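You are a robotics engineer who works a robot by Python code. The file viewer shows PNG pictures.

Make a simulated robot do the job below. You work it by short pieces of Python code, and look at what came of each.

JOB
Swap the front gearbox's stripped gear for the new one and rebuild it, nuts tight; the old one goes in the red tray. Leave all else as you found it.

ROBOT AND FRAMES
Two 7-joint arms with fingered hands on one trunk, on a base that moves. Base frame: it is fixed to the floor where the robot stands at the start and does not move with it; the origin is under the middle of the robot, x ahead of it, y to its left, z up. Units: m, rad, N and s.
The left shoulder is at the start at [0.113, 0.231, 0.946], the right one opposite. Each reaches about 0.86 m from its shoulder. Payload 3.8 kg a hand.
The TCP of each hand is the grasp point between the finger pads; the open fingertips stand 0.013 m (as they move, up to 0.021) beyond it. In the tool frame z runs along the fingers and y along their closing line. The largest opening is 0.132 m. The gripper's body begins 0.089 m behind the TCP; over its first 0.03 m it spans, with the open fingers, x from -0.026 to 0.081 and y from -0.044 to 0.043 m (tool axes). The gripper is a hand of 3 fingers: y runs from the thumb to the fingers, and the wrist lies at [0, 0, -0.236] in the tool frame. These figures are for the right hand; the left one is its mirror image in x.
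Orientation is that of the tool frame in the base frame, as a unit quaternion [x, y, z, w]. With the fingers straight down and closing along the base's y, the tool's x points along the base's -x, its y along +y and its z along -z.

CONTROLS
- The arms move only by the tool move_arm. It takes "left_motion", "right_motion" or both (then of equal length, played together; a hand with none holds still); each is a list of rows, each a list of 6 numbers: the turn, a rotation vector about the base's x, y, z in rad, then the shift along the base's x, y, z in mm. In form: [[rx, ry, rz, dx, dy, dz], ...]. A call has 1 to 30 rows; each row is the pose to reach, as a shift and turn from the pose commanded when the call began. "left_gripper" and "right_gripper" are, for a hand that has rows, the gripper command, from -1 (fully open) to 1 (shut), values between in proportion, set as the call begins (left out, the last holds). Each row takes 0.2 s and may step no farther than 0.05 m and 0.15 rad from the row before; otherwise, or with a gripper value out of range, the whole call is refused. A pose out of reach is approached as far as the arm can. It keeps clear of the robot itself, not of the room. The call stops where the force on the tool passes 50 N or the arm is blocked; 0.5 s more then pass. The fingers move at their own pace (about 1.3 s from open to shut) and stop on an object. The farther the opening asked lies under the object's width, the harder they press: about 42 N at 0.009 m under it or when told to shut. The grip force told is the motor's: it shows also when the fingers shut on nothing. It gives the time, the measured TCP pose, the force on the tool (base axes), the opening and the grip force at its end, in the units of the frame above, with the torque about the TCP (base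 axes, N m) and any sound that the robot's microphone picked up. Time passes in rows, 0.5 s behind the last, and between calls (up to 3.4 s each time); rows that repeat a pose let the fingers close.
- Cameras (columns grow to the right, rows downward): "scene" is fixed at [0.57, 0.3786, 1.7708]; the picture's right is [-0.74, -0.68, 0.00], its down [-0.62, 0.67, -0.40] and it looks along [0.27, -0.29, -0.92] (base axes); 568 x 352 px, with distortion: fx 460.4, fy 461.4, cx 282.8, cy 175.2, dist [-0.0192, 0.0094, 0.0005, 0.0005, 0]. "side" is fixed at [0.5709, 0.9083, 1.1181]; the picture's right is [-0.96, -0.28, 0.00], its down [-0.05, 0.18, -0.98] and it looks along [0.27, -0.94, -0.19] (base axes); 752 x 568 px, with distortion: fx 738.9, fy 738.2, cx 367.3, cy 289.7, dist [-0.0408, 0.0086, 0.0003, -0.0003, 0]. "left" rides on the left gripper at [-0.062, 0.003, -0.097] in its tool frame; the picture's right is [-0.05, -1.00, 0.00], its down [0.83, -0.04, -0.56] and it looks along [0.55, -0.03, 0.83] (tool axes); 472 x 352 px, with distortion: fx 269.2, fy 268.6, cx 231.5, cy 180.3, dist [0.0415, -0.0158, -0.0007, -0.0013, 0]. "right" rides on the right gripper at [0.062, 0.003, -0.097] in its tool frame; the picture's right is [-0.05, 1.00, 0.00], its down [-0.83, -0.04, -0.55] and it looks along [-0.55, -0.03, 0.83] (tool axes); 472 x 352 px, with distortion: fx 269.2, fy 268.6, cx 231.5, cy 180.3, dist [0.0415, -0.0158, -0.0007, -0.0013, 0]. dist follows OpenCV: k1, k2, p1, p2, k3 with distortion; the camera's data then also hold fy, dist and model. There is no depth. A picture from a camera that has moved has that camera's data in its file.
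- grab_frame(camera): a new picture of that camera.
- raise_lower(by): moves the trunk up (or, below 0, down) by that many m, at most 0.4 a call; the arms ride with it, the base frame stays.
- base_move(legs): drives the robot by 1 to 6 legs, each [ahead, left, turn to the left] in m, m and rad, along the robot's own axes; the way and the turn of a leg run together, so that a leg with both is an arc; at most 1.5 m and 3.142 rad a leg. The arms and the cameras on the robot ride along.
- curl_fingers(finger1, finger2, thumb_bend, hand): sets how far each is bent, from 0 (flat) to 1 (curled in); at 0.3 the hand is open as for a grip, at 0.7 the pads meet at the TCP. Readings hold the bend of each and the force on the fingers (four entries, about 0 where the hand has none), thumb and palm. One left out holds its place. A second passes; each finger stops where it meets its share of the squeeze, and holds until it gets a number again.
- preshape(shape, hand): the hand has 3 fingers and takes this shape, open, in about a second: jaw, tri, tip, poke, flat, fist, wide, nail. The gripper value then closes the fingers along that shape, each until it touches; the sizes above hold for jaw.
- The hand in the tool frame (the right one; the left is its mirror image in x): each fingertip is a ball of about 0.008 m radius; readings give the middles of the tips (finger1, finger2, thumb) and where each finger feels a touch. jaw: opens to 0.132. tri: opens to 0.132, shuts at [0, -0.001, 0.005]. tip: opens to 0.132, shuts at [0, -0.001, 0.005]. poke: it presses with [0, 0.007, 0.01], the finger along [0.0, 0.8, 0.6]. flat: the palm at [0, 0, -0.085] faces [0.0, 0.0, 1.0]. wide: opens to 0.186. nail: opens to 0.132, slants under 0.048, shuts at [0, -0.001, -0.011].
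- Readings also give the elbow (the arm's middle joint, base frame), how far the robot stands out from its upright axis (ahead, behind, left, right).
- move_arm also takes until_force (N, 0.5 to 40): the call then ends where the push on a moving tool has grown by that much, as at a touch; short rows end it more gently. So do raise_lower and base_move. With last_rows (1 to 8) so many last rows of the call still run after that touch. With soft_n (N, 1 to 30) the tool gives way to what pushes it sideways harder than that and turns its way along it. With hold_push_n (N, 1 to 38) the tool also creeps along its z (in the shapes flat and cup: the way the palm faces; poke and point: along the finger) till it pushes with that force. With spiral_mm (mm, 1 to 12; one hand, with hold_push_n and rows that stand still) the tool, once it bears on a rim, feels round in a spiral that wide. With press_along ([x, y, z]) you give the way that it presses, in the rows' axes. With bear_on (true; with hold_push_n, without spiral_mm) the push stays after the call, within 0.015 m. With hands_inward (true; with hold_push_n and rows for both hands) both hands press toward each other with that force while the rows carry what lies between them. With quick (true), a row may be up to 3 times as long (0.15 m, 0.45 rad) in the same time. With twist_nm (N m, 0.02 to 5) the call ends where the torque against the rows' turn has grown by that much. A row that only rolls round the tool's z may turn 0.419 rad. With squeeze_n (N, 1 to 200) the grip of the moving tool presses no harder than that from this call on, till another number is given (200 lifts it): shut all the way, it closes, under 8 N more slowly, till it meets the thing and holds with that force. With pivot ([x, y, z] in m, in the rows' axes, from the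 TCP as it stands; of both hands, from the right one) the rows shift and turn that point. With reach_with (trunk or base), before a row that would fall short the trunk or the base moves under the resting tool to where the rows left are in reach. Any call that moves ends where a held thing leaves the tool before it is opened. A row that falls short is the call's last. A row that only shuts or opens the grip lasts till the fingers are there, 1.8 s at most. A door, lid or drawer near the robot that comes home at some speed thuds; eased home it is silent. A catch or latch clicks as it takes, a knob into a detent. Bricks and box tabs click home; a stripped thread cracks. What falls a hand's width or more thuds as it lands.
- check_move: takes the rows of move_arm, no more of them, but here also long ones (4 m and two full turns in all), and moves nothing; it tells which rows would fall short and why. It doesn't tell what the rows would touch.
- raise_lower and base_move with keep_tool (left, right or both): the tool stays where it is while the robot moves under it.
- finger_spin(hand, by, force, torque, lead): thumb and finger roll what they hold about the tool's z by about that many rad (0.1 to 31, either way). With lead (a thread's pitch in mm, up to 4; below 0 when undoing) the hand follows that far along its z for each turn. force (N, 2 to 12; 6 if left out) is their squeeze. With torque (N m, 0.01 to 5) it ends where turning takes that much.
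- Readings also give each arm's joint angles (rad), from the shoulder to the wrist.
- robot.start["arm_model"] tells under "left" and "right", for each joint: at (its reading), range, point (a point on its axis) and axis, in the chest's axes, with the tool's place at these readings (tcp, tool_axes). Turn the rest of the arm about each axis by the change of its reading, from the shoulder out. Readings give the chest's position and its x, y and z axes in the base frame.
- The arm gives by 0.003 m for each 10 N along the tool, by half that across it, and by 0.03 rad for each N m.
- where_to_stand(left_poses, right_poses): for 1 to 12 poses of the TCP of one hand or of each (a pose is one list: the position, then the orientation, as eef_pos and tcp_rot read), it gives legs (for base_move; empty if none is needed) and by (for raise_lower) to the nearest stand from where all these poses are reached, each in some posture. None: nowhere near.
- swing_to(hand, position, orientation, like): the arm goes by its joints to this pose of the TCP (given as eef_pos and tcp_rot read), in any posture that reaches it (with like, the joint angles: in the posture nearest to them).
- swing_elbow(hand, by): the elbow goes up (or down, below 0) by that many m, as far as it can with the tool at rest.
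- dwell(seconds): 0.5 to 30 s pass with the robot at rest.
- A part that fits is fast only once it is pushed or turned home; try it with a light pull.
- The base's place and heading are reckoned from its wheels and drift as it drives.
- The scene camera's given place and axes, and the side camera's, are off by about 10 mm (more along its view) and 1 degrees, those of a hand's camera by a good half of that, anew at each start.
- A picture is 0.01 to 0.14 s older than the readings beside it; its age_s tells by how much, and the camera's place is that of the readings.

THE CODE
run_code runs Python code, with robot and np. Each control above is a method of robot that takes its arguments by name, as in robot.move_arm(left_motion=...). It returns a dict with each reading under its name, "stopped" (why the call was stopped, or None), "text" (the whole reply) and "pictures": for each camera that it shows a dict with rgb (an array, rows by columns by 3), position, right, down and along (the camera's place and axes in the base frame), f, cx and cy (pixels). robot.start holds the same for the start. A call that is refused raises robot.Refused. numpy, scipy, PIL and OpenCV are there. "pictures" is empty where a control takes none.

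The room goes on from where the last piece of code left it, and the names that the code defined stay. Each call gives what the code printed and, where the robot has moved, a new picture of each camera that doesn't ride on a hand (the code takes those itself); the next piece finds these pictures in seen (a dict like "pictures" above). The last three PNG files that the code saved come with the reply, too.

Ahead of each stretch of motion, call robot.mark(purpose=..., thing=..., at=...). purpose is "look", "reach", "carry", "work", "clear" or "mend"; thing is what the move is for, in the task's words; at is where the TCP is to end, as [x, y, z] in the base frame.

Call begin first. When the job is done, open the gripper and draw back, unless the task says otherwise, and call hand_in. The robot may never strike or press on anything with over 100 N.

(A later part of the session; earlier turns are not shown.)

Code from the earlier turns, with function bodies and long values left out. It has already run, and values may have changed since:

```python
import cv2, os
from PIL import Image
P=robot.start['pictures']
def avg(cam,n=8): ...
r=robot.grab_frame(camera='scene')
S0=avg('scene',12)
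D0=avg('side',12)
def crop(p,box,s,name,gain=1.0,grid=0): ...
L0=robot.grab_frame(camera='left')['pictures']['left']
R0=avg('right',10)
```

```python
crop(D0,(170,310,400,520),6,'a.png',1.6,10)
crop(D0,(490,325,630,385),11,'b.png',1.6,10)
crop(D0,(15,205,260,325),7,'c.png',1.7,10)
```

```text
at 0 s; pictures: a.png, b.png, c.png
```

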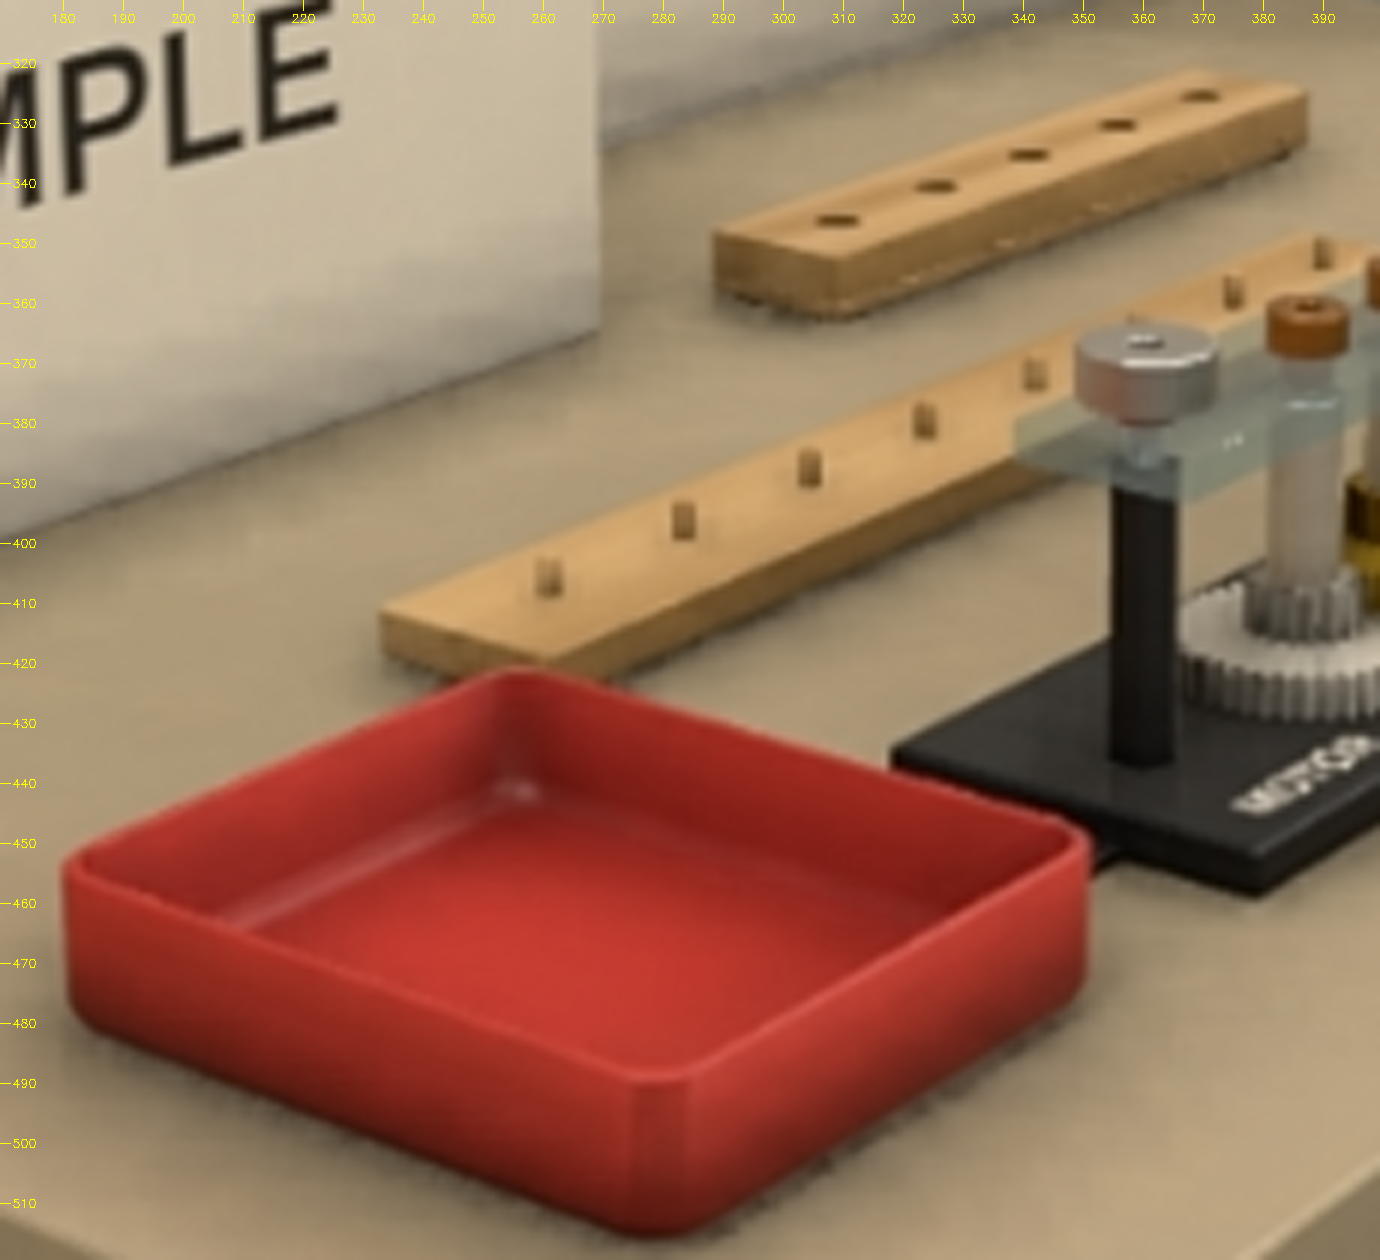

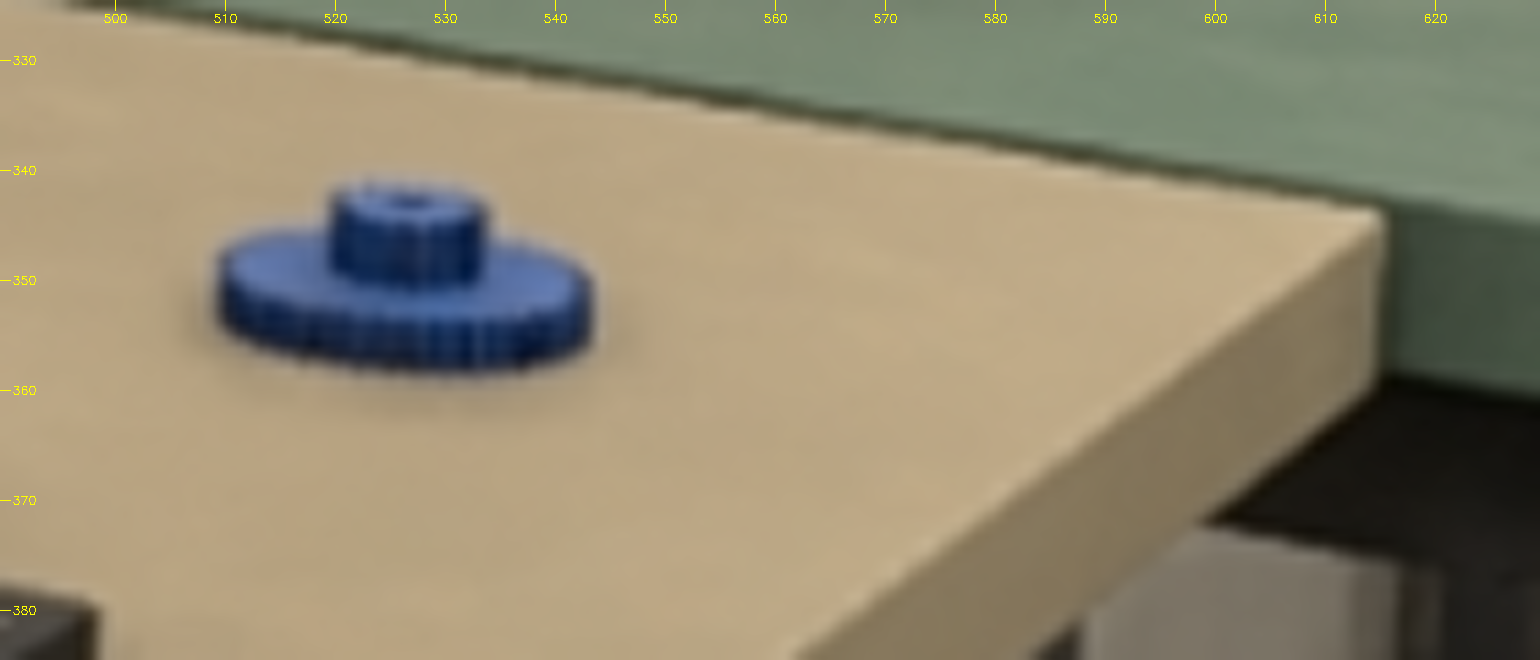

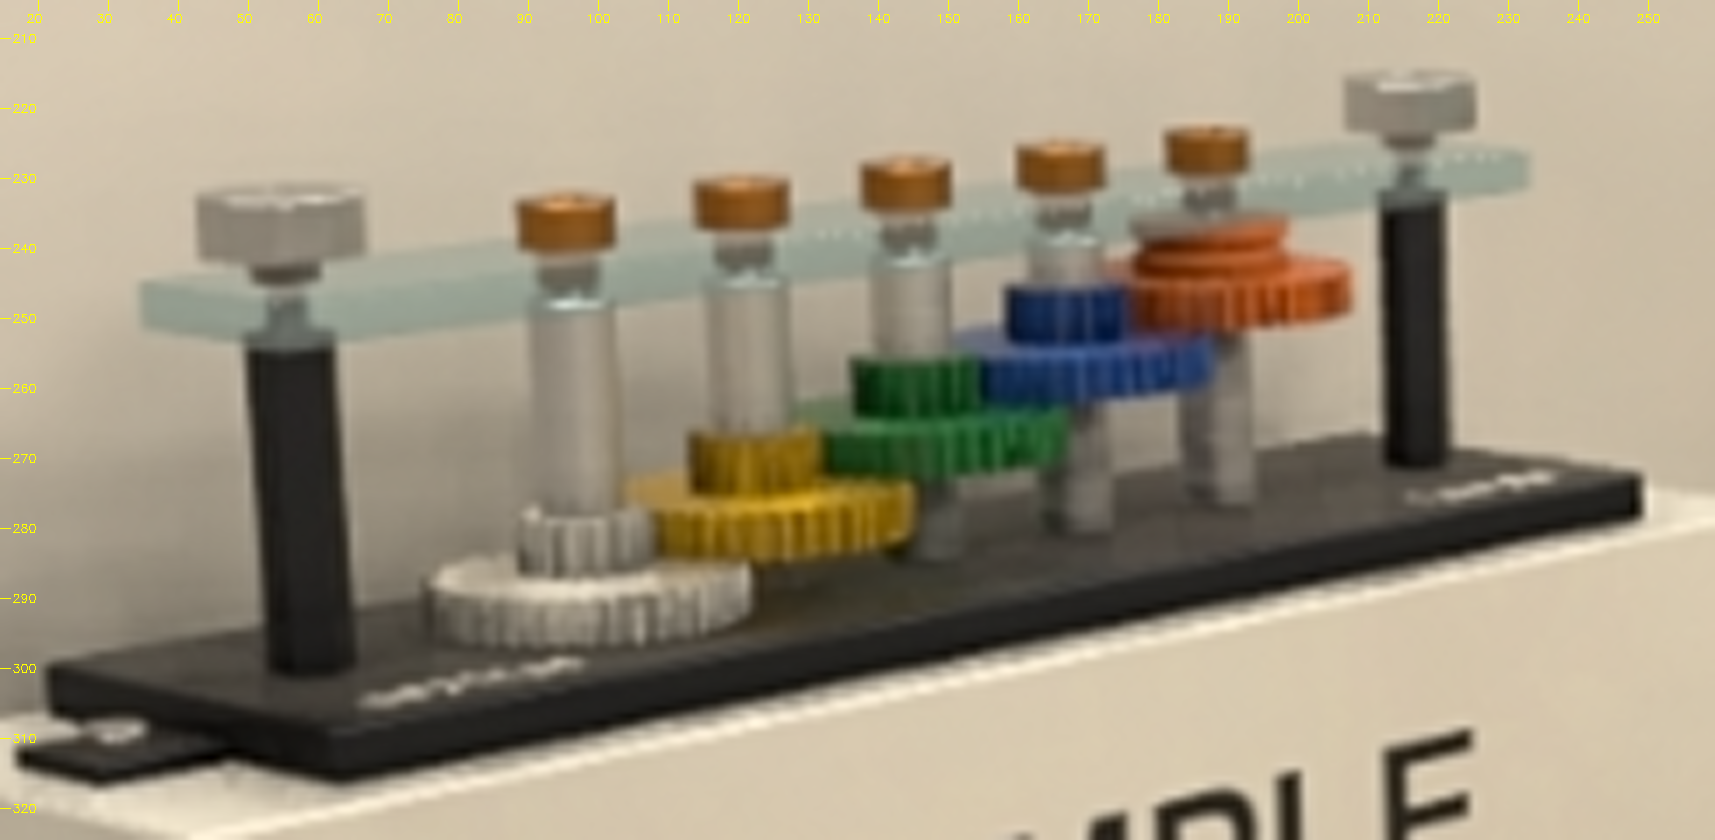

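```python
from scipy.spatial.transform import Rotation as Rot
from scipy.optimize import least_squares
np.set_printoptions(precision=4,suppress=True,linewidth=160)
def camR(p): 
    M=np.array([p['right'],p['down'],p['along']],float).T
    U,_,Vt=np.linalg.svd(M); return U@Vt
def proj_raw(p,R,t,X):
    Xc=(np.atleast_2d(X)-t)@R
    x=Xc[:,0]/Xc[:,2]; y=Xc[:,1]/Xc[:,2]; k1,k2,p1,p2,k3=p['dist']; r2=x*x+y*y
    d=1+k1*r2+k2*r2*r2
    xd=x*d+2*p1*x*y+p2*(r2+2*x*x); yd=y*d+p1*(r2+2*y*y)+2*p2*x*y
    return np.c_[p['f']*xd+p['cx'],p['fy']*yd+p['cy']]
def ray_raw(p,R,uv):
    K=np.array([[p['f'],0,p['cx']],[0,p['fy'],p['cy']],[0,0,1]])
    n=cv2.undistortPoints(np.array(uv,float).reshape(-1,1,2),K,np.array(p['dist'],float)).reshape(-1,2)
    d=np.c_[n,np.ones(len(n))]@R.T
    return d/np.linalg.norm(d,axis=1)[:,None]
def px(box,s,x,y): return (box[0]+(x+.5)/s-.5, box[1]+(y+.5)/s-.5)
obs=[]
def add(cam,box,s,d,sig=0.3):
    for k,v in d.items(): obs.append((cam,k,px(box,s,*v),sig))
add('S',(240,140),10,dict(nM=(279,732),b1=(497,623),b2=(643,544),b3=(787,465),b4=(929,388),b5=(1069,313),nD=(1277,190),sD=(1348,270)))
add('S',(240,140),10,dict(cFM=(293,1055),cFD=(1400,428),cBM=(118,752)),.6)
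add('S',(210,50),9,dict(h1=(798,421),h2=(923,359),h3=(1047,298),h4=(1169,237),h5=(1290,178)))
add('S',(210,50),9,dict(p1=(250,1132),p2=(388,1057),p3=(525,985),p4=(659,913),p5=(792,846),p7=(1053,711),p8=(1180,641)),.6)
add('S',(80,0),3,dict(g=(1057,414),tc=(1272,435),snM=(133,279),snD=(465,128),sb1=(211,252),sb3=(307,208),sb5=(400,165),ssM=(125,366)),.5)
add('D',(320,305),8,dict(nM=(329,495),b1=(545,449),b2=(678,393),b3=(801,340),b4=(917,290),b5=(1027,243),nD=(1178,143),sD=(1268,562)))
add('D',(320,305),8,dict(cFM=(478,1185),cFD=(1433,603)),.6)
add('D',(170,310),6,dict(cBM=(892,750)),.6)
add('D',(170,310),6,dict(h1=(838,220),h2=(936,186),h3=(1029,154),h4=(1118,125),h5=(1201,95)))
add('D',(170,310),6,dict(p1=(549,580),p2=(683,523),p3=(809,470),p4=(925,422),p5=(1035,376),p7=(1233,293),p8=(1324,255)),.6)
add('D',(490,325),11,dict(g=(409,201),tc=(1382,212)),.4)
add('D',(15,205),7,dict(snM=(280,195),snD=(1410,80),sb1=(566,199),sb3=(906,162),sb5=(1207,131),ssM=(110,728)),.5)
add('R0',(170,200),7,dict(g=(240,267),h5=(237,899),h4=(369,918),h3=(499,937),h2=(626,956),h1=(751,974),nD=(1113,722),b5=(1333,736),sD=(875,379)))
add('R0',(170,200),7,dict(p8=(701,740),p7=(838,758),p5=(1104,804),p4=(1235,827)),.6)
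cams={'S':S0,'D':D0,'R0':R0}
names=sorted({o[1] for o in obs})
def tri(rays):
    A=np.zeros((3,3));b=np.zeros(3)
    for t,d in rays:
        M=np.eye(3)-np.outer(d,d);A+=M;b+=M@t
    return np.linalg.solve(A,b)
X0={n:tri([(cams[c]['position'],ray_raw(cams[c],camR(cams[c]),uv)[0]) for c,k,uv,s in obs if k==n]) for n in names}
def unpack(x):
    C={}
    for i,c in enumerate(cams):
        R=camR(cams[c]); C[c]=(R@Rot.from_rotvec(x[6*i:6*i+3]).as_matrix(),cams[c]['position']+R@x[6*i+3:6*i+6])
    return C,{n:x[18+3*i:21+3*i] for i,n in enumerate(names)}
def res(x):
    C,X=unpack(x); r=[]
    for c,k,uv,s in obs: r+=list((proj_raw(cams[c],*C[c],X[k])[0]-uv)/s)
    for i,c in enumerate(cams):
        f=0.55 if c=='R0' else 1
        r+=list(x[6*i:6*i+3]/(.01*f))+list(x[6*i+3:6*i+6]/(np.array([.006,.006,.012])*f))
    for grp in (['b1','b2','b3','b4','b5'],['nM','nD'],['h1','h2','h3','h4','h5'],['p1','p2','p3','p4','p5','p7','p8'],['cFM','cFD','cBM'],['snM','snD'],['sb1','sb3','sb5']):
        z=np.array([X[g][2] for g in grp]); r+=list((z-z.mean())/.0003)
    return np.array(r)
sol=least_squares(res,np.r_[np.zeros(18),np.concatenate([X0[n] for n in names])])
C,X=unpack(sol.x); print(sol.cost,sol.x[:18].reshape(3,6))
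for n in names: print(n,X[n],X0[n])
print(np.linalg.norm(X['nM']-X['nD']),np.linalg.norm(X['b1']-X['b5'])/4,np.linalg.norm(X['h1']-X['h5'])/4,np.linalg.norm(X['p1']-X['p8'])/7)
print(np.degrees(np.arctan2(*(X['nM']-X['nD'])[[1,0]])))
```

```text
15.723923627723764 [[-0.0063  0.0017  0.0122  0.0013  0.007  -0.0088]
 [-0.0075  0.0011 -0.0161 -0.0041  0.0014  0.013 ]
 [-0.0025  0.0023 -0.0034 -0.0008  0.0008 -0.0019]]
b1 [0.7722 0.1358 0.8774] [0.7776 0.1272 0.8818]
b2 [0.7612 0.1025 0.8773] [0.7665 0.0939 0.8819]
b3 [0.7505 0.0689 0.8773] [0.7557 0.0605 0.8819]
b4 [0.7396 0.0354 0.8773] [0.7448 0.0272 0.8821]
b5 [0.7284 0.0025 0.8774] [ 0.7312 -0.0027  0.8803]
cBM [0.832  0.1948 0.8057] [0.8387 0.1853 0.8081]
cFD [ 0.6677 -0.0568  0.8057] [ 0.6737 -0.0665  0.8082]
cFM [0.7572 0.2194 0.8057] [0.7634 0.2083 0.8054]
g [ 0.6437 -0.2262  0.8149] [ 0.6478 -0.2307  0.817 ]
h1 [ 0.9535 -0.1012  0.8141] [ 0.9583 -0.1054  0.8179]
h2 [ 0.9412 -0.1394  0.8141] [ 0.9461 -0.1436  0.8179]
h3 [ 0.9286 -0.1775  0.8141] [ 0.9336 -0.1817  0.8179]
h4 [ 0.916  -0.2158  0.814 ] [ 0.9213 -0.2201  0.8176]
h5 [ 0.9035 -0.2539  0.8141] [ 0.9088 -0.2582  0.8178]
nD [ 0.7123 -0.0474  0.8834] [ 0.7152 -0.0521  0.8863]
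nM [0.7886 0.1848 0.8835] [0.7939 0.176  0.8877]
p1 [0.9191 0.1489 0.8112] [0.9255 0.1416 0.8169]
p2 [0.9072 0.1103 0.8112] [0.9135 0.1033 0.8174]
p3 [0.8949 0.0719 0.8112] [0.901  0.0653 0.8179]
p4 [0.8829 0.0335 0.8112] [0.8871 0.0286 0.814 ]
p5 [ 0.8703 -0.0047  0.8112] [ 0.8745 -0.0094  0.814 ]
p7 [ 0.8455 -0.081   0.8112] [ 0.8497 -0.0855  0.814 ]
p8 [ 0.8335 -0.1194  0.8113] [ 0.8378 -0.1238  0.8147]
sD [ 0.6993 -0.081   0.8029] [ 0.7034 -0.0861  0.8053]
sb1 [1.1155 0.1708 1.0067] [1.1153 0.1704 1.0205]
sb3 [1.0938 0.1041 1.0067] [1.0934 0.1044 1.0209]
sb5 [1.0722 0.0373 1.0066] [1.072  0.0383 1.021 ]
snD [ 1.0563 -0.0123  1.0123] [ 1.0561 -0.0101  1.0273]
snM [1.1326 0.22   1.0123] [1.1326 0.2195 1.026 ]
ssM [1.1424 0.2541 0.9325] [1.1444 0.252  0.9444]
tc [ 0.5077 -0.3361  0.7972] [ 0.5136 -0.3487  0.7976]
0.24444529575371657 0.035087774237825546 0.04016708693576773 0.0402327414274938
71.79861002312092
at 0 s; pictures: none, as the robot has not moved
```

```python
def hz(cam,P0,box,s,x,y):
    # height and lateral offset (mm) of a pixel in the vertical plane through P0 facing the camera
    R,t=C[cam]; d=ray_raw(cams[cam],R,px(box,s,x,y))[0]
    nrm=np.r_[(P0-t)[:2],0]; nrm/=np.linalg.norm(nrm)
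    Q=t+d*((P0-t)@nrm)/(d@nrm)
    return round((Q-P0)@np.cross(nrm,[0,0,1])*1000,1), round(Q[2],4)
off=X['sb3'][2]-X['b3'][2]; print('off',off)
sb=lambda i: X['sb1']+(X['sb5']-X['sb1'])*(i-1)/4
B=((15,205),7)
def show(nm,P,pts,B=B,off=off):
    print(nm,[(hz('D',P,*B,*q)[0],round(hz('D',P,*B,*q)[1]-off,4)) for q in pts])
show('bush1 head',sb(1),[(517,200),(615,200),(518,248),(615,248)])
show('bush1 shank',sb(1),[(537,265),(600,265),(545,290)])
show('spacer1',sb(1),[(529,302),(614,302),(538,510),(622,510)])
show('pinion1',sb(1),[(517,514),(655,514),(517,570)])
show('wheel1',sb(1),[(422,580),(752,575),(424,625),(752,620)])
show('pinion2',sb(2),[(690,432),(692,490)])
show('wheel2',sb(2),[(915,487),(915,535)])
show('pinion3',sb(3),[(850,358),(852,412)])
show('wheel3',sb(3),[(1068,410),(1068,455)])
show('spacer4',sb(4),[(1028,240),(1103,240),(1030,286)])
show('pinion4',sb(4),[(1003,288),(1005,340)])
show('wheel4',sb(4),[(1215,338),(1215,383)])
show('drum5',sb(5),[(1130,218),(1287,216),(1133,236),(1133,255),(1287,268)])
show('wheel5',sb(5),[(1351,264),(1352,310)])
show('nut',X['snM'],[(196,197),(364,193),(199,255),(366,252),(248,268),(320,266),(250,283),(266,310),(308,310),(245,335),(335,333),(268,668)])
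B2=((320,305),8)
show('front nut',X['nM'],[(233,500),(424,500),(235,570),(422,570),(298,600),(360,600),(281,655),(372,655),(279,1050)],B2,0)
show('new gear',X['g'],[(329,202),(489,204),(329,275),(217,272),(594,287),(217,320),(594,338),(387,201),(431,201)],((490,325),11),0)
show('peg',X['p2'],[(671,505),(696,505),(671,538)],((170,310),6),0)
def onz(cam,uv,z):
    R,t=C[cam]; d=ray_raw(cams[cam],R,uv)[0]; return t+d*(z-t[2])/d[2]
eu=(X['nM']-X['nD']); eu[2]=0; eu/=np.linalg.norm(eu); en=np.cross(eu,[0,0,1]); G0=X['b3'].copy()
def nu(P): return np.round([(P-G0)@en,(P-G0)@eu,P[2]],4)
for q in [(175,720),(270,876),(1272,122)]: print('plate',nu(onz('S',px((240,140),10,*q),0.869)))
for q in [(298,680),(428,610),(510,765),(380,838)]: print('tray',nu(onz('S',px((80,0),3,*q),0.827)))
for q in [(85,330),(133,430),(570,218),(510,135)]: print('box',nu(onz('S',px((80,0),3,*q),0.927)))
for n in names: print(n,nu(X[n]))
print(en,eu)
```

```text
off 0.1293768573556372
bush1 head [(np.float64(-7.7), np.float64(0.8774)), (np.float64(7.6), np.float64(0.877)), (np.float64(-8.0), np.float64(0.8695)), (np.float64(7.2), np.float64(0.869))]
bush1 shank [(np.float64(-5.2), np.float64(0.8665)), (np.float64(4.7), np.float64(0.8662)), (np.float64(-4.1), np.float64(0.8623))]
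spacer1 [(np.float64(-6.7), np.float64(0.8604)), (np.float64(6.6), np.float64(0.8599)), (np.float64(-7.2), np.float64(0.8254)), (np.float64(6.1), np.float64(0.8247))]
pinion1 [(np.float64(-10.5), np.float64(0.8248)), (np.float64(11.4), np.float64(0.8238)), (np.float64(-11.0), np.float64(0.8153))]
wheel1 [(np.float64(-26.0), np.float64(0.8144)), (np.float64(26.5), np.float64(0.8125)), (np.float64(-26.2), np.float64(0.8068)), (np.float64(26.1), np.float64(0.8047))]
pinion2 [(np.float64(-10.5), np.float64(0.8341)), (np.float64(-10.7), np.float64(0.824))]
wheel2 [(np.float64(26.4), np.float64(0.8229)), (np.float64(26.1), np.float64(0.8144))]
pinion3 [(np.float64(-11.0), np.float64(0.8428)), (np.float64(-11.1), np.float64(0.8331))]
wheel3 [(np.float64(26.1), np.float64(0.8322)), (np.float64(25.8), np.float64(0.824))]
spacer4 [(np.float64(-6.5), np.float64(0.8602)), (np.float64(6.7), np.float64(0.8599)), (np.float64(-6.5), np.float64(0.8518))]
pinion4 [(np.float64(-11.3), np.float64(0.8515)), (np.float64(-11.3), np.float64(0.8419))]
wheel4 [(np.float64(26.2), np.float64(0.8414)), (np.float64(25.9), np.float64(0.833))]
drum5 [(np.float64(-14.7), np.float64(0.861)), (np.float64(14.1), np.float64(0.8609)), (np.float64(-14.3), np.float64(0.8576)), (np.float64(-14.4), np.float64(0.854)), (np.float64(13.8), np.float64(0.851))]
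wheel5 [(np.float64(25.7), np.float64(0.8516)), (np.float64(25.6), np.float64(0.8428))]
nut [(np.float64(-12.0), np.float64(0.8829)), (np.float64(12.7), np.float64(0.8827)), (np.float64(-12.1), np.float64(0.8737)), (np.float64(12.5), np.float64(0.8732)), (np.float64(-5.1), np.float64(0.8714)), (np.float64(5.5), np.float64(0.8713)), (np.float64(-5.0), np.float64(0.869)), (np.float64(-2.9), np.float64(0.8646)), (np.float64(3.3), np.float64(0.8644)), (np.float64(-6.2), np.float64(0.8608)), (np.float64(7.1), np.float64(0.8605)), (np.float64(-6.1), np.float64(0.807))]
front nut [(np.float64(-12.6), np.float64(0.8826)), (np.float64(12.4), np.float64(0.883)), (np.float64(-12.2), np.float64(0.8731)), (np.float64(12.3), np.float64(0.8734)), (np.float64(-3.9), np.float64(0.8691)), (np.float64(4.2), np.float64(0.8692)), (np.float64(-6.0), np.float64(0.8614)), (np.float64(5.9), np.float64(0.8616)), (np.float64(-5.6), np.float64(0.806))]
new gear [(np.float64(-11.3), np.float64(0.8142)), (np.float64(10.7), np.float64(0.8156)), (np.float64(-10.7), np.float64(0.8037)), (np.float64(-26.2), np.float64(0.8029)), (np.float64(25.7), np.float64(0.8048)), (np.float64(-25.8), np.float64(0.7959)), (np.float64(26.2), np.float64(0.7974)), (np.float64(-3.3), np.float64(0.815)), (np.float64(2.7), np.float64(0.8155))]
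peg [(np.float64(-2.4), np.float64(0.8152)), (np.float64(2.6), np.float64(0.8151)), (np.float64(-2.5), np.float64(0.8082))]
plate [0.0174 0.1375 0.869 ]
plate [-0.0217  0.1367  0.869 ]
plate [ 0.0186 -0.1367  0.869 ]
tray [0.0852 0.294  0.827 ]
tray [0.0862 0.1893 0.827 ]
tray [-0.0444  0.1914  0.827 ]
tray [-0.0447  0.2924  0.827 ]
box [0.3601 0.3123 0.927 ]
box [0.2677 0.3126 0.927 ]
box [ 0.2701 -0.0354  0.927 ]
box [ 0.3597 -0.0329  0.927 ]
b1 [-0.0003  0.0703  0.8774]
b2 [-0.0003  0.0352  0.8773]
b3 [0.     0.     0.8773]
b4 [ 0.0001 -0.0352  0.8773]
b5 [-0.0002 -0.07    0.8774]
cBM [0.0381 0.145  0.8057]
cFD [-0.0394 -0.1452  0.8057]
cFM [-0.0406  0.1451  0.8057]
g [-0.0093 -0.3137  0.8149]
h1 [ 0.246  -0.0982  0.8141]
h2 [ 0.2462 -0.1383  0.8141]
h3 [ 0.2462 -0.1785  0.8141]
h4 [ 0.2461 -0.2188  0.814 ]
h5 [ 0.2461 -0.2589  0.8141]
nD [ 0.     -0.1224  0.8834]
nM [0.     0.1221 0.8835]
p1 [0.1352 0.1286 0.8112]
p2 [0.136  0.0883 0.8112]
p3 [0.1363 0.0479 0.8112]
p4 [0.1368 0.0077 0.8112]
p5 [ 0.1368 -0.0325  0.8112]
p7 [ 0.1371 -0.1127  0.8112]
p8 [ 0.1377 -0.153   0.8113]
sD [-0.0018 -0.1584  0.8029]
sb1 [0.3149 0.2108 1.0067]
sb3 [0.3151 0.1406 1.0067]
sb5 [0.3155 0.0704 1.0066]
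snD [0.3159 0.0183 1.0123]
snM [0.3158 0.2629 1.0123]
ssM [0.3145 0.2984 0.9325]
tc [-0.1042 -0.4606  0.7972]
[ 0.95   -0.3124  0.    ] [0.3124 0.95   0.    ]
at 0 s; pictures: none, as the robot has not moved
```

```python
st=robot.start
def Rdown(ydir):
    y=np.array([ydir[0],ydir[1],0.]);y/=np.linalg.norm(y);z=np.array([0,0,-1.]);return np.array([np.cross(y,z),y,z]).T
AM=st['arm_model']
def fk(h,q):
    m=AM[h];R=np.eye(3);t=np.zeros(3);pts=[]
    for i in range(7):
        a=np.array(m['axis'][i]);p=np.array(m['point'][i]);pts.append(R@p+t)
        Ri=Rot.from_rotvec(a*(q[i]-m['at'][i])).as_matrix()
        t=t+R@(p-Ri@p);R=R@Ri
    return R@np.array(m['tcp'])+t,R@np.array(m['tool_axes']).T,pts
def ik(h,P,R,cp,cR,q0=None):
    m=AM[h];lo,hi=np.array(m['range']).T;q0=np.array(m['at']) if q0 is None else q0
    Pc=cR.T@(P-cp);Rc=cR.T@R
    def f(q):
        p,r,_=fk(h,q);return np.r_[(p-Pc)*100,Rot.from_matrix(r@Rc.T).as_rotvec()*30,.02*(q-q0)[:6],.1*np.maximum(0,.3-np.minimum(q-lo,hi-q))]
    s=least_squares(f,np.clip(q0,lo+.01,hi-.01),bounds=(lo,hi))
    return s.x,np.linalg.norm(s.fun[:6])*10,np.min(np.minimum(s.x-lo,hi-s.x))
cp=np.array(st['chest position']);cR=np.array(st['chest axes']).T
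for d,du in [(0.45,0.04),(0.42,0.04)]:
  for nm,h,n,u,z in [('nD','right',0,-.122,.875),('hov','right',0,-.035,.94),('new','right',-.01,-.314,.805),('tray','right',.02,.23,.81),('trayhi','right',.02,.23,.93),('peg','right',.137,-.15,.815),('nM','left',0,.122,.875),('plate','left',0,0,.865),('hold','left',.0,.42,.95)]:
    out=[]
    for s in (1,-1):
        q,e,mg=ik(h,np.array([d+n,u-du,z]),Rdown([s,0]),cp,cR); out.append((np.round(q,1),round(e,1),round(mg,2)))
    print(d,nm,*out[0],'|',*out[1])
poses=lambda L,s:[list(G0*[1,1,0]+n*en+u*eu+[0,0,z])+list(Rot.from_matrix(Rdown(s*en)).as_quat()) for n,u,z in L]
for s in (1,-1):
    r=robot.where_to_stand(left_poses=poses([(0,.122,.875),(0,0,.865),(0,0,.95),(0,.42,.95)],s),right_poses=poses([(0,-.122,.875),(0,-.035,.94),(-.01,-.314,.805),(.02,.23,.81),(.02,.23,.93),(.137,-.15,.815)],s)); print(r['text'])
```

```text
0.45 nD [ 2.5  1.3 -1.3  2.   2.  -1.7  1.3] 0.0 0.29 | [ 2.5  1.3 -1.3  2.   2.  -1.7 -1.9] 0.0 0.29
0.45 hov [ 2.7  1.1 -1.4  1.8  2.1 -1.8  1.4] 0.0 0.25 | [ 2.7  1.1 -1.4  1.8  2.1 -1.8 -1.8] 0.0 0.25
0.45 new [ 2.3  1.9 -1.5  2.1  1.9 -1.6  0.7] 0.0 0.39 | [ 2.3  1.9 -1.5  2.1  1.9 -1.6 -2.4] 0.0 0.39
0.45 tray [ 2.6  0.2 -1.4  1.1  1.9 -1.6  1.4] 0.0 0.4 | [ 2.6  0.2 -1.4  1.1  1.9 -1.6 -1.7] 0.0 0.4
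0.45 trayhi [ 2.8  0.2 -1.4  0.8  2.  -1.8  1.3] 0.0 0.21 | [ 2.8  0.2 -1.4  0.8  2.  -1.8 -1.9] 0.0 0.21
0.45 peg [ 2.3  1.2 -1.4  1.5  1.8 -1.6  0.9] 0.0 0.36 | [ 2.3  1.2 -1.4  1.5  1.8 -1.6 -2.2] 0.0 0.36
0.45 nM [ 2.5  1.1 -1.4  1.9 -1.1  1.7 -1.7] 0.0 0.34 | [ 2.5  1.1 -1.4  1.9 -1.1  1.7  1.4] 0.0 0.34
0.45 plate [ 2.6  0.7 -1.4  1.7 -1.2  1.6 -1.6] 0.0 0.38 | [ 2.6  0.7 -1.4  1.7 -1.2  1.6  1.5] 0.0 0.38
0.45 hold [ 2.7  1.8 -1.5  1.8 -1.1  2.  -2.5] 0.0 0.0 | [ 2.7  1.8 -1.5  1.8 -1.1  2.   0.6] 0.0 0.0
0.42 nD [ 2.5  1.4 -1.3  2.1  2.1 -1.7  1.4] 0.0 0.3 | [ 2.5  1.4 -1.3  2.1  2.1 -1.7 -1.8] 0.0 0.3
0.42 hov [ 2.7  1.1 -1.3  1.9  2.2 -1.8  1.5] 0.0 0.25 | [ 2.7  1.1 -1.3  1.9  2.2 -1.8 -1.7] 0.0 0.25
0.42 new [ 2.4  2.  -1.5  2.2  1.9 -1.6  0.8] 0.0 0.31 | [ 0.9  1.7  0.2  2.1  1.9 -1.8 -2.3] 0.0 0.2
0.42 tray [ 2.6  0.2 -1.4  1.2  1.9 -1.6  1.5] 0.0 0.4 | [ 2.6  0.2 -1.4  1.2  1.9 -1.6 -1.6] 0.0 0.4
0.42 trayhi [ 2.8  0.2 -1.3  1.   2.  -1.8  1.4] 0.0 0.21 | [ 2.8  0.2 -1.3  1.   2.  -1.8 -1.7] 0.0 0.21
0.42 peg [ 2.3  1.2 -1.4  1.7  1.8 -1.6  1. ] 0.0 0.36 | [ 2.3  1.2 -1.4  1.7  1.8 -1.6 -2.2] 0.0 0.36
0.42 nM [ 2.6  1.1 -1.3  2.  -1.1  1.7 -1.6] 0.0 0.36 | [ 2.6  1.1 -1.3  2.  -1.1  1.7  1.5] 0.0 0.36
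0.42 plate [ 2.6  0.7 -1.4  1.8 -1.1  1.6 -1.5] 0.0 0.38 | [ 2.6  0.7 -1.4  1.8 -1.1  1.6  1.6] 0.0 0.38
0.42 hold [ 3.   1.8 -1.7  1.9 -1.1  2.  -2.5] 1.4 0.0 | [ 3.   1.8 -1.7  1.9 -1.1  2.   0.7] 1.4 0.0
legs: [[0.375, 0.225, 0.0]]
by: 0.2
legs: [[0.375, 0.225, 0.0]]
by: 0.2
at 0 s; pictures: scene, side
```

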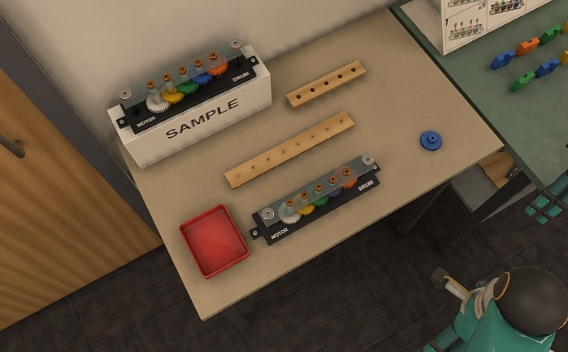

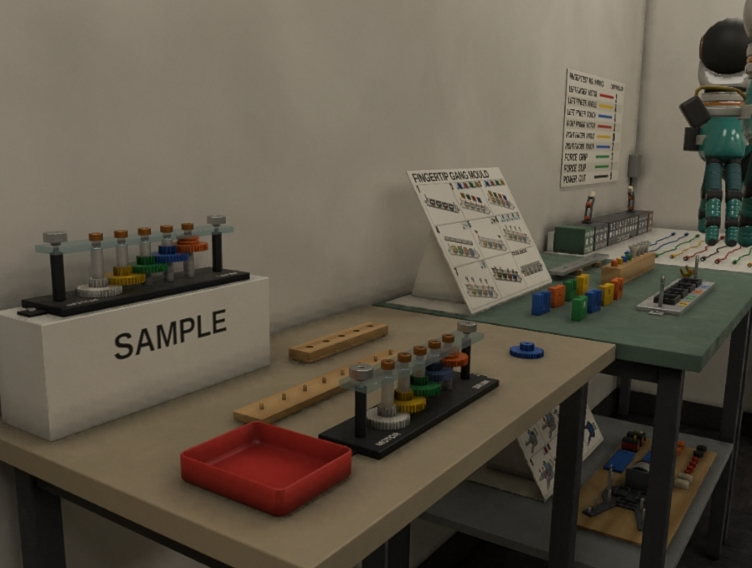

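```python
robot.mark(purpose='reach',thing='front gearbox',at=[0.404,-0.171,1.01])
r=robot.raise_lower(by=0.10,keep_tool='both'); print(r['text'])
cp=np.array(r['chest position']);cR=np.array(r['chest axes']).T
for d,du in [(0.45,0.05),(0.42,0.05)]:
  for nm,h,n,u,z in [('nD','right',0,-.122,.875),('hov','right',0,-.035,.94),('new','right',-.01,-.314,.805),('tray','right',.02,.23,.81),('trayhi','right',.02,.23,.93),('peg','right',.137,-.15,.815),('nM','left',0,.122,.875),('plate','left',0,0,.865),('hold','left',.0,.45,.95)]:
    q,e,mg=ik(h,np.array([d+n,u-du,z]),Rdown([-1,0]),cp,cR); print(d,nm,np.round(q,1),round(e,1),round(mg,2))
```

```text
time: 2.8
left_eef_pos: [0.4123, 0.1533, 1.031]
left_tcp_rot: [0.0, 1.0, 0.0, 0.0]
left_wrist_force: [-0.5, -0.2, 0.1]
left_moment: [0.03, 0.0, 0.0]
left_opening: 0.132
left_gripper_force: 0.1
left_shape: jaw
left_bend: [0.3, 0.3, 0.3]
left_finger forces: [0.0, 0.0, 0.1, 0.0, 0.0, 0.0]
left_fingertips: [[-0.012, 0.0731, 0.005], [0.0116, 0.0737, 0.0047], [0.0008, -0.0742, 0.0036]]
left_joint angles: [2.559, 1.293, -1.344, 1.953, -0.977, 1.773, -0.281]
left_elbow: [0.3081, 0.4246, 1.1905]
right_eef_pos: [0.4038, -0.171, 1.0098]
right_tcp_rot: [0.001, 1.0, 0.0, 0.0]
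right_wrist_force: [0.9, 0.4, 0.3]
right_moment: [0.01, 0.02, -0.02]
right_opening: 0.132
right_gripper_force: 0.1
right_shape: jaw
right_bend: [0.3, 0.3, 0.3]
right_finger forces: [0.0, 0.0, 0.0, 0.1, 0.0, 0.0]
right_fingertips: [[0.0125, 0.074, 0.0049], [-0.0123, 0.075, 0.0046], [-0.0006, -0.0746, 0.0036]]
right_joint angles: [2.45, 1.353, -1.26, 2.039, 2.129, -1.775, -0.265]
right_elbow: [0.3017, -0.4435, 1.172]
trunk travel left (down, up): [-0.325, 0.157]
robot x, y, heading: [0.0023, 0.0024, 0.001]
stands out: [0.499, 0.283, 0.486, 0.506]
chest position: [0.0504, 0.0012, 1.0254]
chest axes: [[0.8583, 0.0, -0.5131], [0.0, 1.0, 0.0], [0.5131, 0.0, 0.8583]]
0.45 nD [ 2.2  1.3 -1.4  2.1  1.8 -1.5 -1.9] 0.0 0.43
0.45 hov [ 2.4  1.1 -1.3  1.9  2.  -1.6 -1.8] 0.0 0.38
0.45 new [ 2.1  1.8 -1.7  2.1  1.7 -1.3 -2.4] 0.0 0.44
0.45 tray [ 2.3  0.2 -1.5  1.1  1.8 -1.4 -1.7] 0.0 0.57
0.45 trayhi [ 2.5  0.2 -1.4  1.   2.  -1.6 -1.8] 0.0 0.4
0.45 peg [ 2.1  1.1 -1.5  1.5  1.8 -1.4 -2.3] 0.0 0.56
0.45 nM [ 2.3  1.  -1.5  2.  -1.3  1.5  1.4] 0.0 0.53
0.45 plate [ 2.4  0.6 -1.5  1.7 -1.3  1.5  1.5] 0.0 0.55
0.45 hold [ 2.4  1.8 -1.6  1.9 -1.2  1.7  0.6] 0.0 0.28
0.42 nD [ 2.2  1.4 -1.4  2.2  1.9 -1.5 -1.8] 0.0 0.32
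0.42 hov [ 2.4  1.1 -1.3  2.   2.  -1.6 -1.7] 0.0 0.39
0.42 new [ 2.1  1.9 -1.7  2.2  1.7 -1.3 -2.4] 0.0 0.33
0.42 tray [ 2.3  0.2 -1.5  1.3  1.8 -1.4 -1.6] 0.0 0.58
0.42 trayhi [ 2.5  0.3 -1.4  1.2  2.  -1.6 -1.7] 0.0 0.42
0.42 peg [ 2.1  1.2 -1.5  1.7  1.7 -1.4 -2.2] 0.0 0.57
0.42 nM [ 2.3  1.  -1.4  2.1 -1.3  1.5  1.5] 0.0 0.45
0.42 plate [ 2.4  0.7 -1.5  1.8 -1.3  1.4  1.6] 0.0 0.56
0.42 hold [ 2.5  1.9 -1.6  2.  -1.2  1.7  0.6] 0.0 0.26
at 3 s; pictures: scene, side
```

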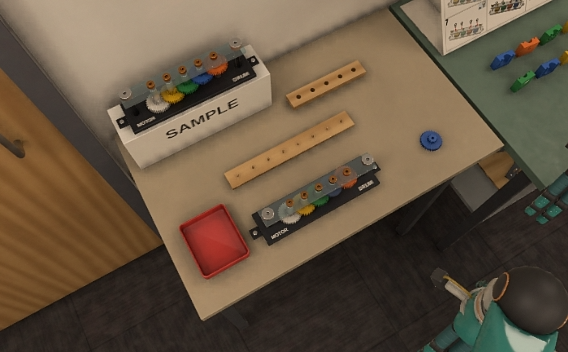

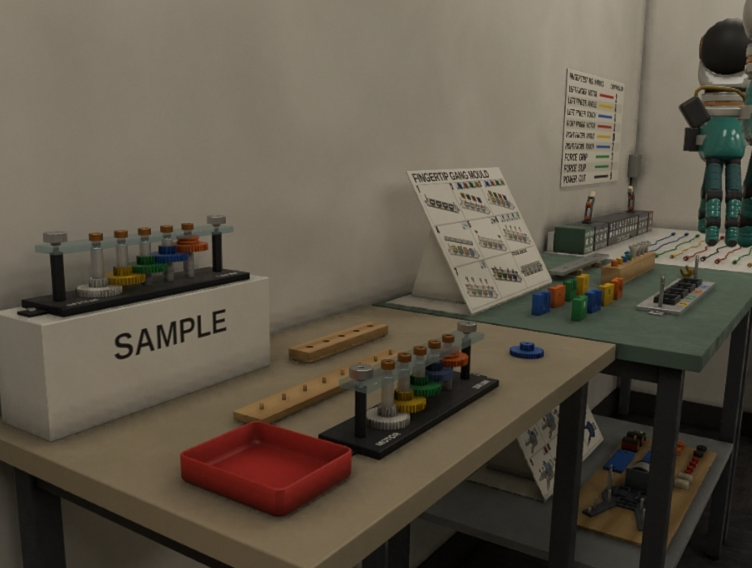

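```python
tgt=(G0-0.45*en+0.04*eu)[:2]; psi=np.arctan2(en[1],en[0])
x0,y0,h0=r['robot x, y, heading']; th=psi-h0
dl=Rot.from_euler('z',-h0).as_matrix()[:2,:2]@(tgt-[x0,y0])
V=np.array([[np.sin(th),-(1-np.cos(th))],[1-np.cos(th),np.sin(th)]])/th
a,l=np.linalg.solve(V,dl); print(tgt,psi,a,l,th)
robot.mark(purpose='reach',thing='front gearbox',at=list(map(float,np.r_[(G0-0.046*en-0.131*eu)[:2],1.01])))
r=robot.base_move(legs=[[float(a),float(l),float(th)]]); print(r['text'])
L1=avg('left',6);R1=avg('right',6); rd1=r
Image.fromarray(np.hstack([crop(L1,(0,0,472,352),2,None,1.4),crop(R1,(0,0,472,352),2,None,1.4)])).save('a.png')
```

```text
[0.3355 0.2475] -0.3176741835360348 0.2916264948709368 0.29579053781586867 -0.3186741835360348
time: 6.2
left_eef_pos: [0.7696, 0.2601, 1.0312]
left_tcp_rot: [0.155, 0.988, 0.0, 0.0]
left_wrist_force: [-0.6, 0.1, -0.9]
left_moment: [0.02, 0.02, 0.01]
left_opening: 0.132
left_gripper_force: 0.1
left_shape: jaw
left_bend: [0.3, 0.3, 0.3]
left_finger forces: [0.0, 0.0, 0.0, 0.0, 0.0, 0.1]
left_fingertips: [[-0.012, 0.0731, 0.005], [0.0116, 0.0737, 0.0047], [0.0008, -0.0742, 0.0036]]
left_joint angles: [2.559, 1.292, -1.342, 1.955, -0.977, 1.773, -0.279]
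left_elbow: [0.7541, 0.5488, 1.1905]
right_eef_pos: [0.6634, -0.0464, 1.0108]
right_tcp_rot: [0.155, 0.988, 0.0, 0.0]
right_wrist_force: [-0.5, 0.2, 1.2]
right_moment: [-0.03, 0.01, 0.02]
right_opening: 0.132
right_gripper_force: 0.0
right_shape: jaw
right_bend: [0.3, 0.3, 0.3]
right_finger forces: [0.1, 0.0, 0.0, 0.1, 0.0, 0.1]
right_fingertips: [[0.0125, 0.074, 0.0049], [-0.0123, 0.075, 0.0046], [-0.0006, -0.0746, 0.0036]]
right_joint angles: [2.45, 1.353, -1.258, 2.039, 2.129, -1.775, -0.265]
right_elbow: [0.4872, -0.2753, 1.1723]
trunk travel left (down, up): [-0.326, 0.156]
robot x, y, heading: [0.3348, 0.2412, -0.311]
stands out: [0.499, 0.283, 0.486, 0.506]
chest position: [0.3804, 0.2244, 1.0264]
chest axes: [[0.8171, -0.2626, -0.5133], [0.3058, 0.9521, -0.0002], [0.4887, -0.1568, 0.8582]]
at 6 s; pictures: scene, side, a.png
```

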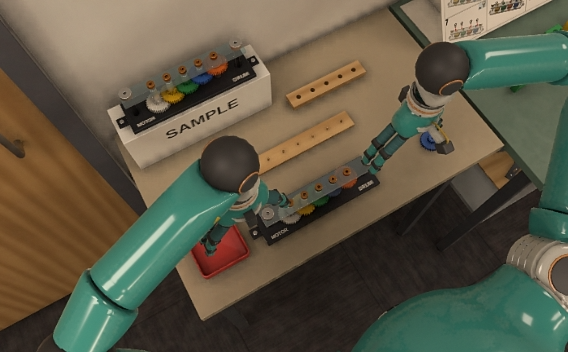

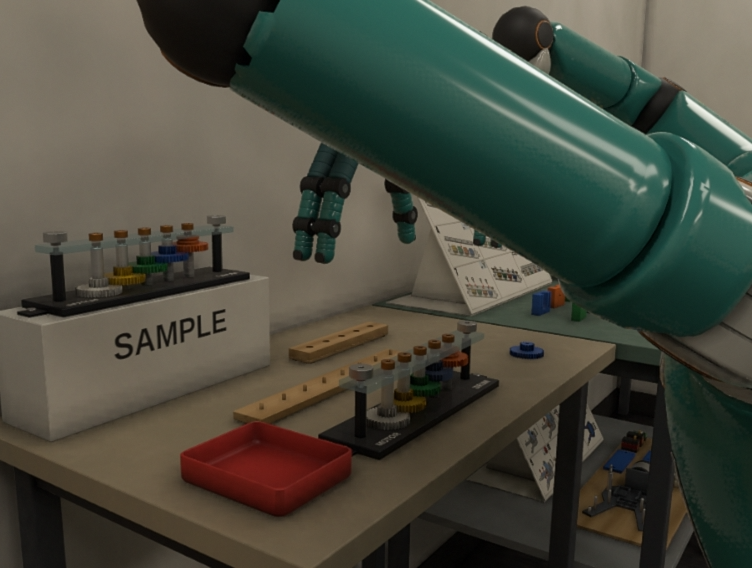

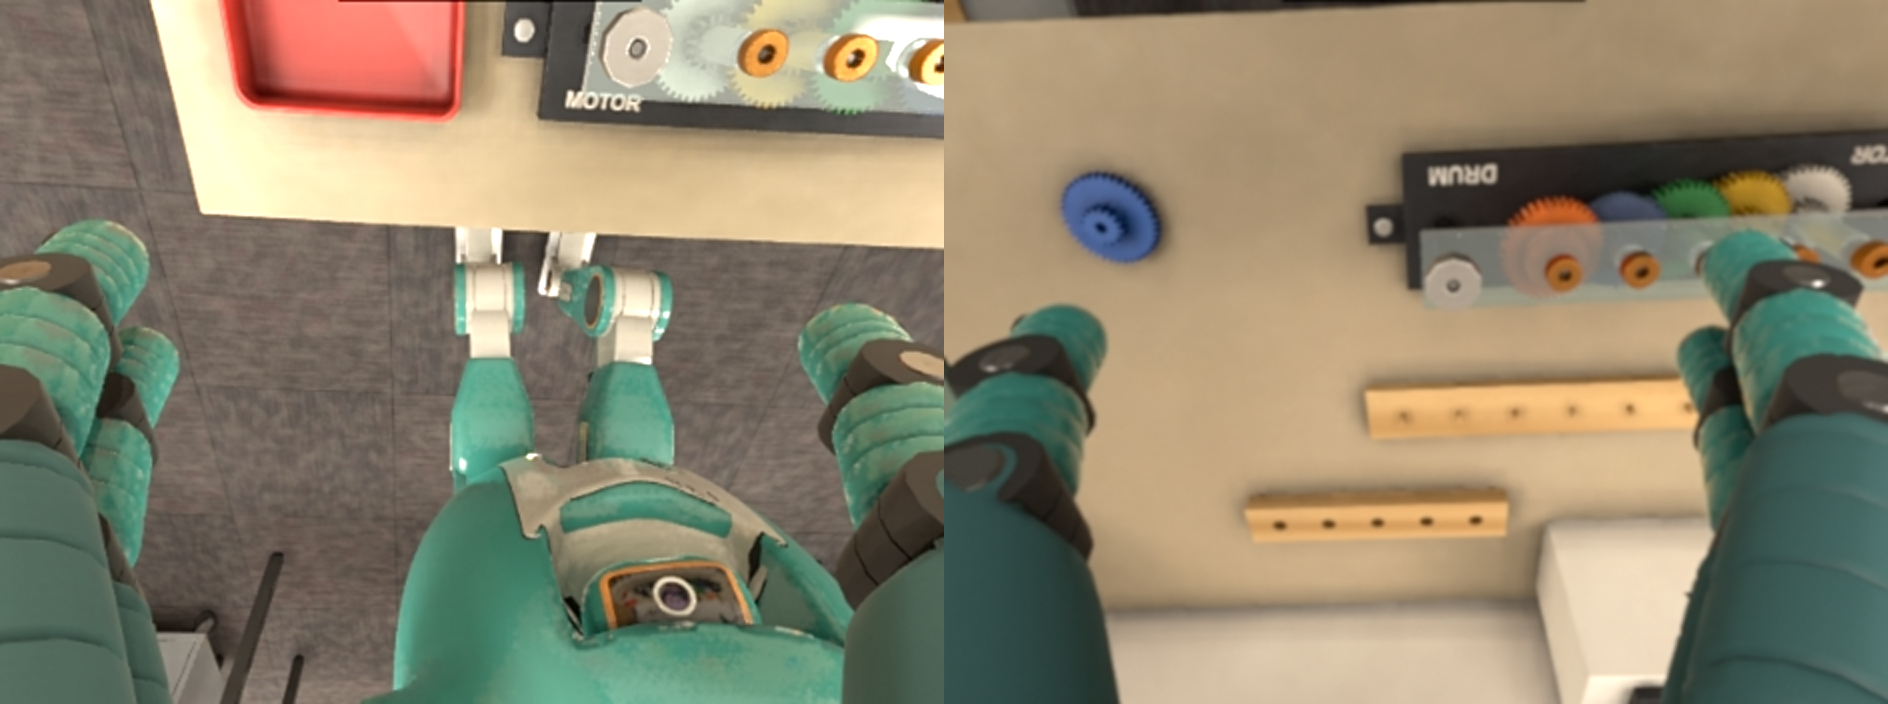

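```python
print({k:v for k,v in r.items() if k in('left_eef_pos','left_tcp_rot','right_eef_pos','right_tcp_rot')})
print({k:v for k,v in R1.items() if k not in('rgb','f32')})
print(robot.grab_frame(camera='right').keys())
crop(L1,(240,0,472,80),7,'a.png',1.1,10)
crop(R1,(200,60,472,230),6,'b.png',1.5,10)
crop(R1,(40,70,300,280),6,'c.png',1.5,10)
```

```text
{'left_eef_pos': [0.7696, 0.2601, 1.0312], 'left_tcp_rot': [0.155, 0.988, 0.0, 0.0], 'right_eef_pos': [0.6634, -0.0464, 1.0108], 'right_tcp_rot': [0.155, 0.988, 0.0, 0.0]}
{'position': array([ 0.6063, -0.0243,  1.1073]), 'right': array([ 0.3548,  0.935 , -0.0002]), 'down': array([ 0.7772, -0.2948,  0.556 ]), 'along': array([ 0.5198, -0.1973, -0.8312]), 'f': 269.2, 'cx': 231.5, 'cy': 180.3, 'fy': 268.6, 'dist': array([ 0.0415, -0.0158, -0.0007, -0.0013,  0.    ]), 'model': 'radial', 'age_s': 0.03}
dict_keys(['stopped', 'text', 'taken', 'pictures'])
at 6 s; pictures: a.png, b.png, c.png
```

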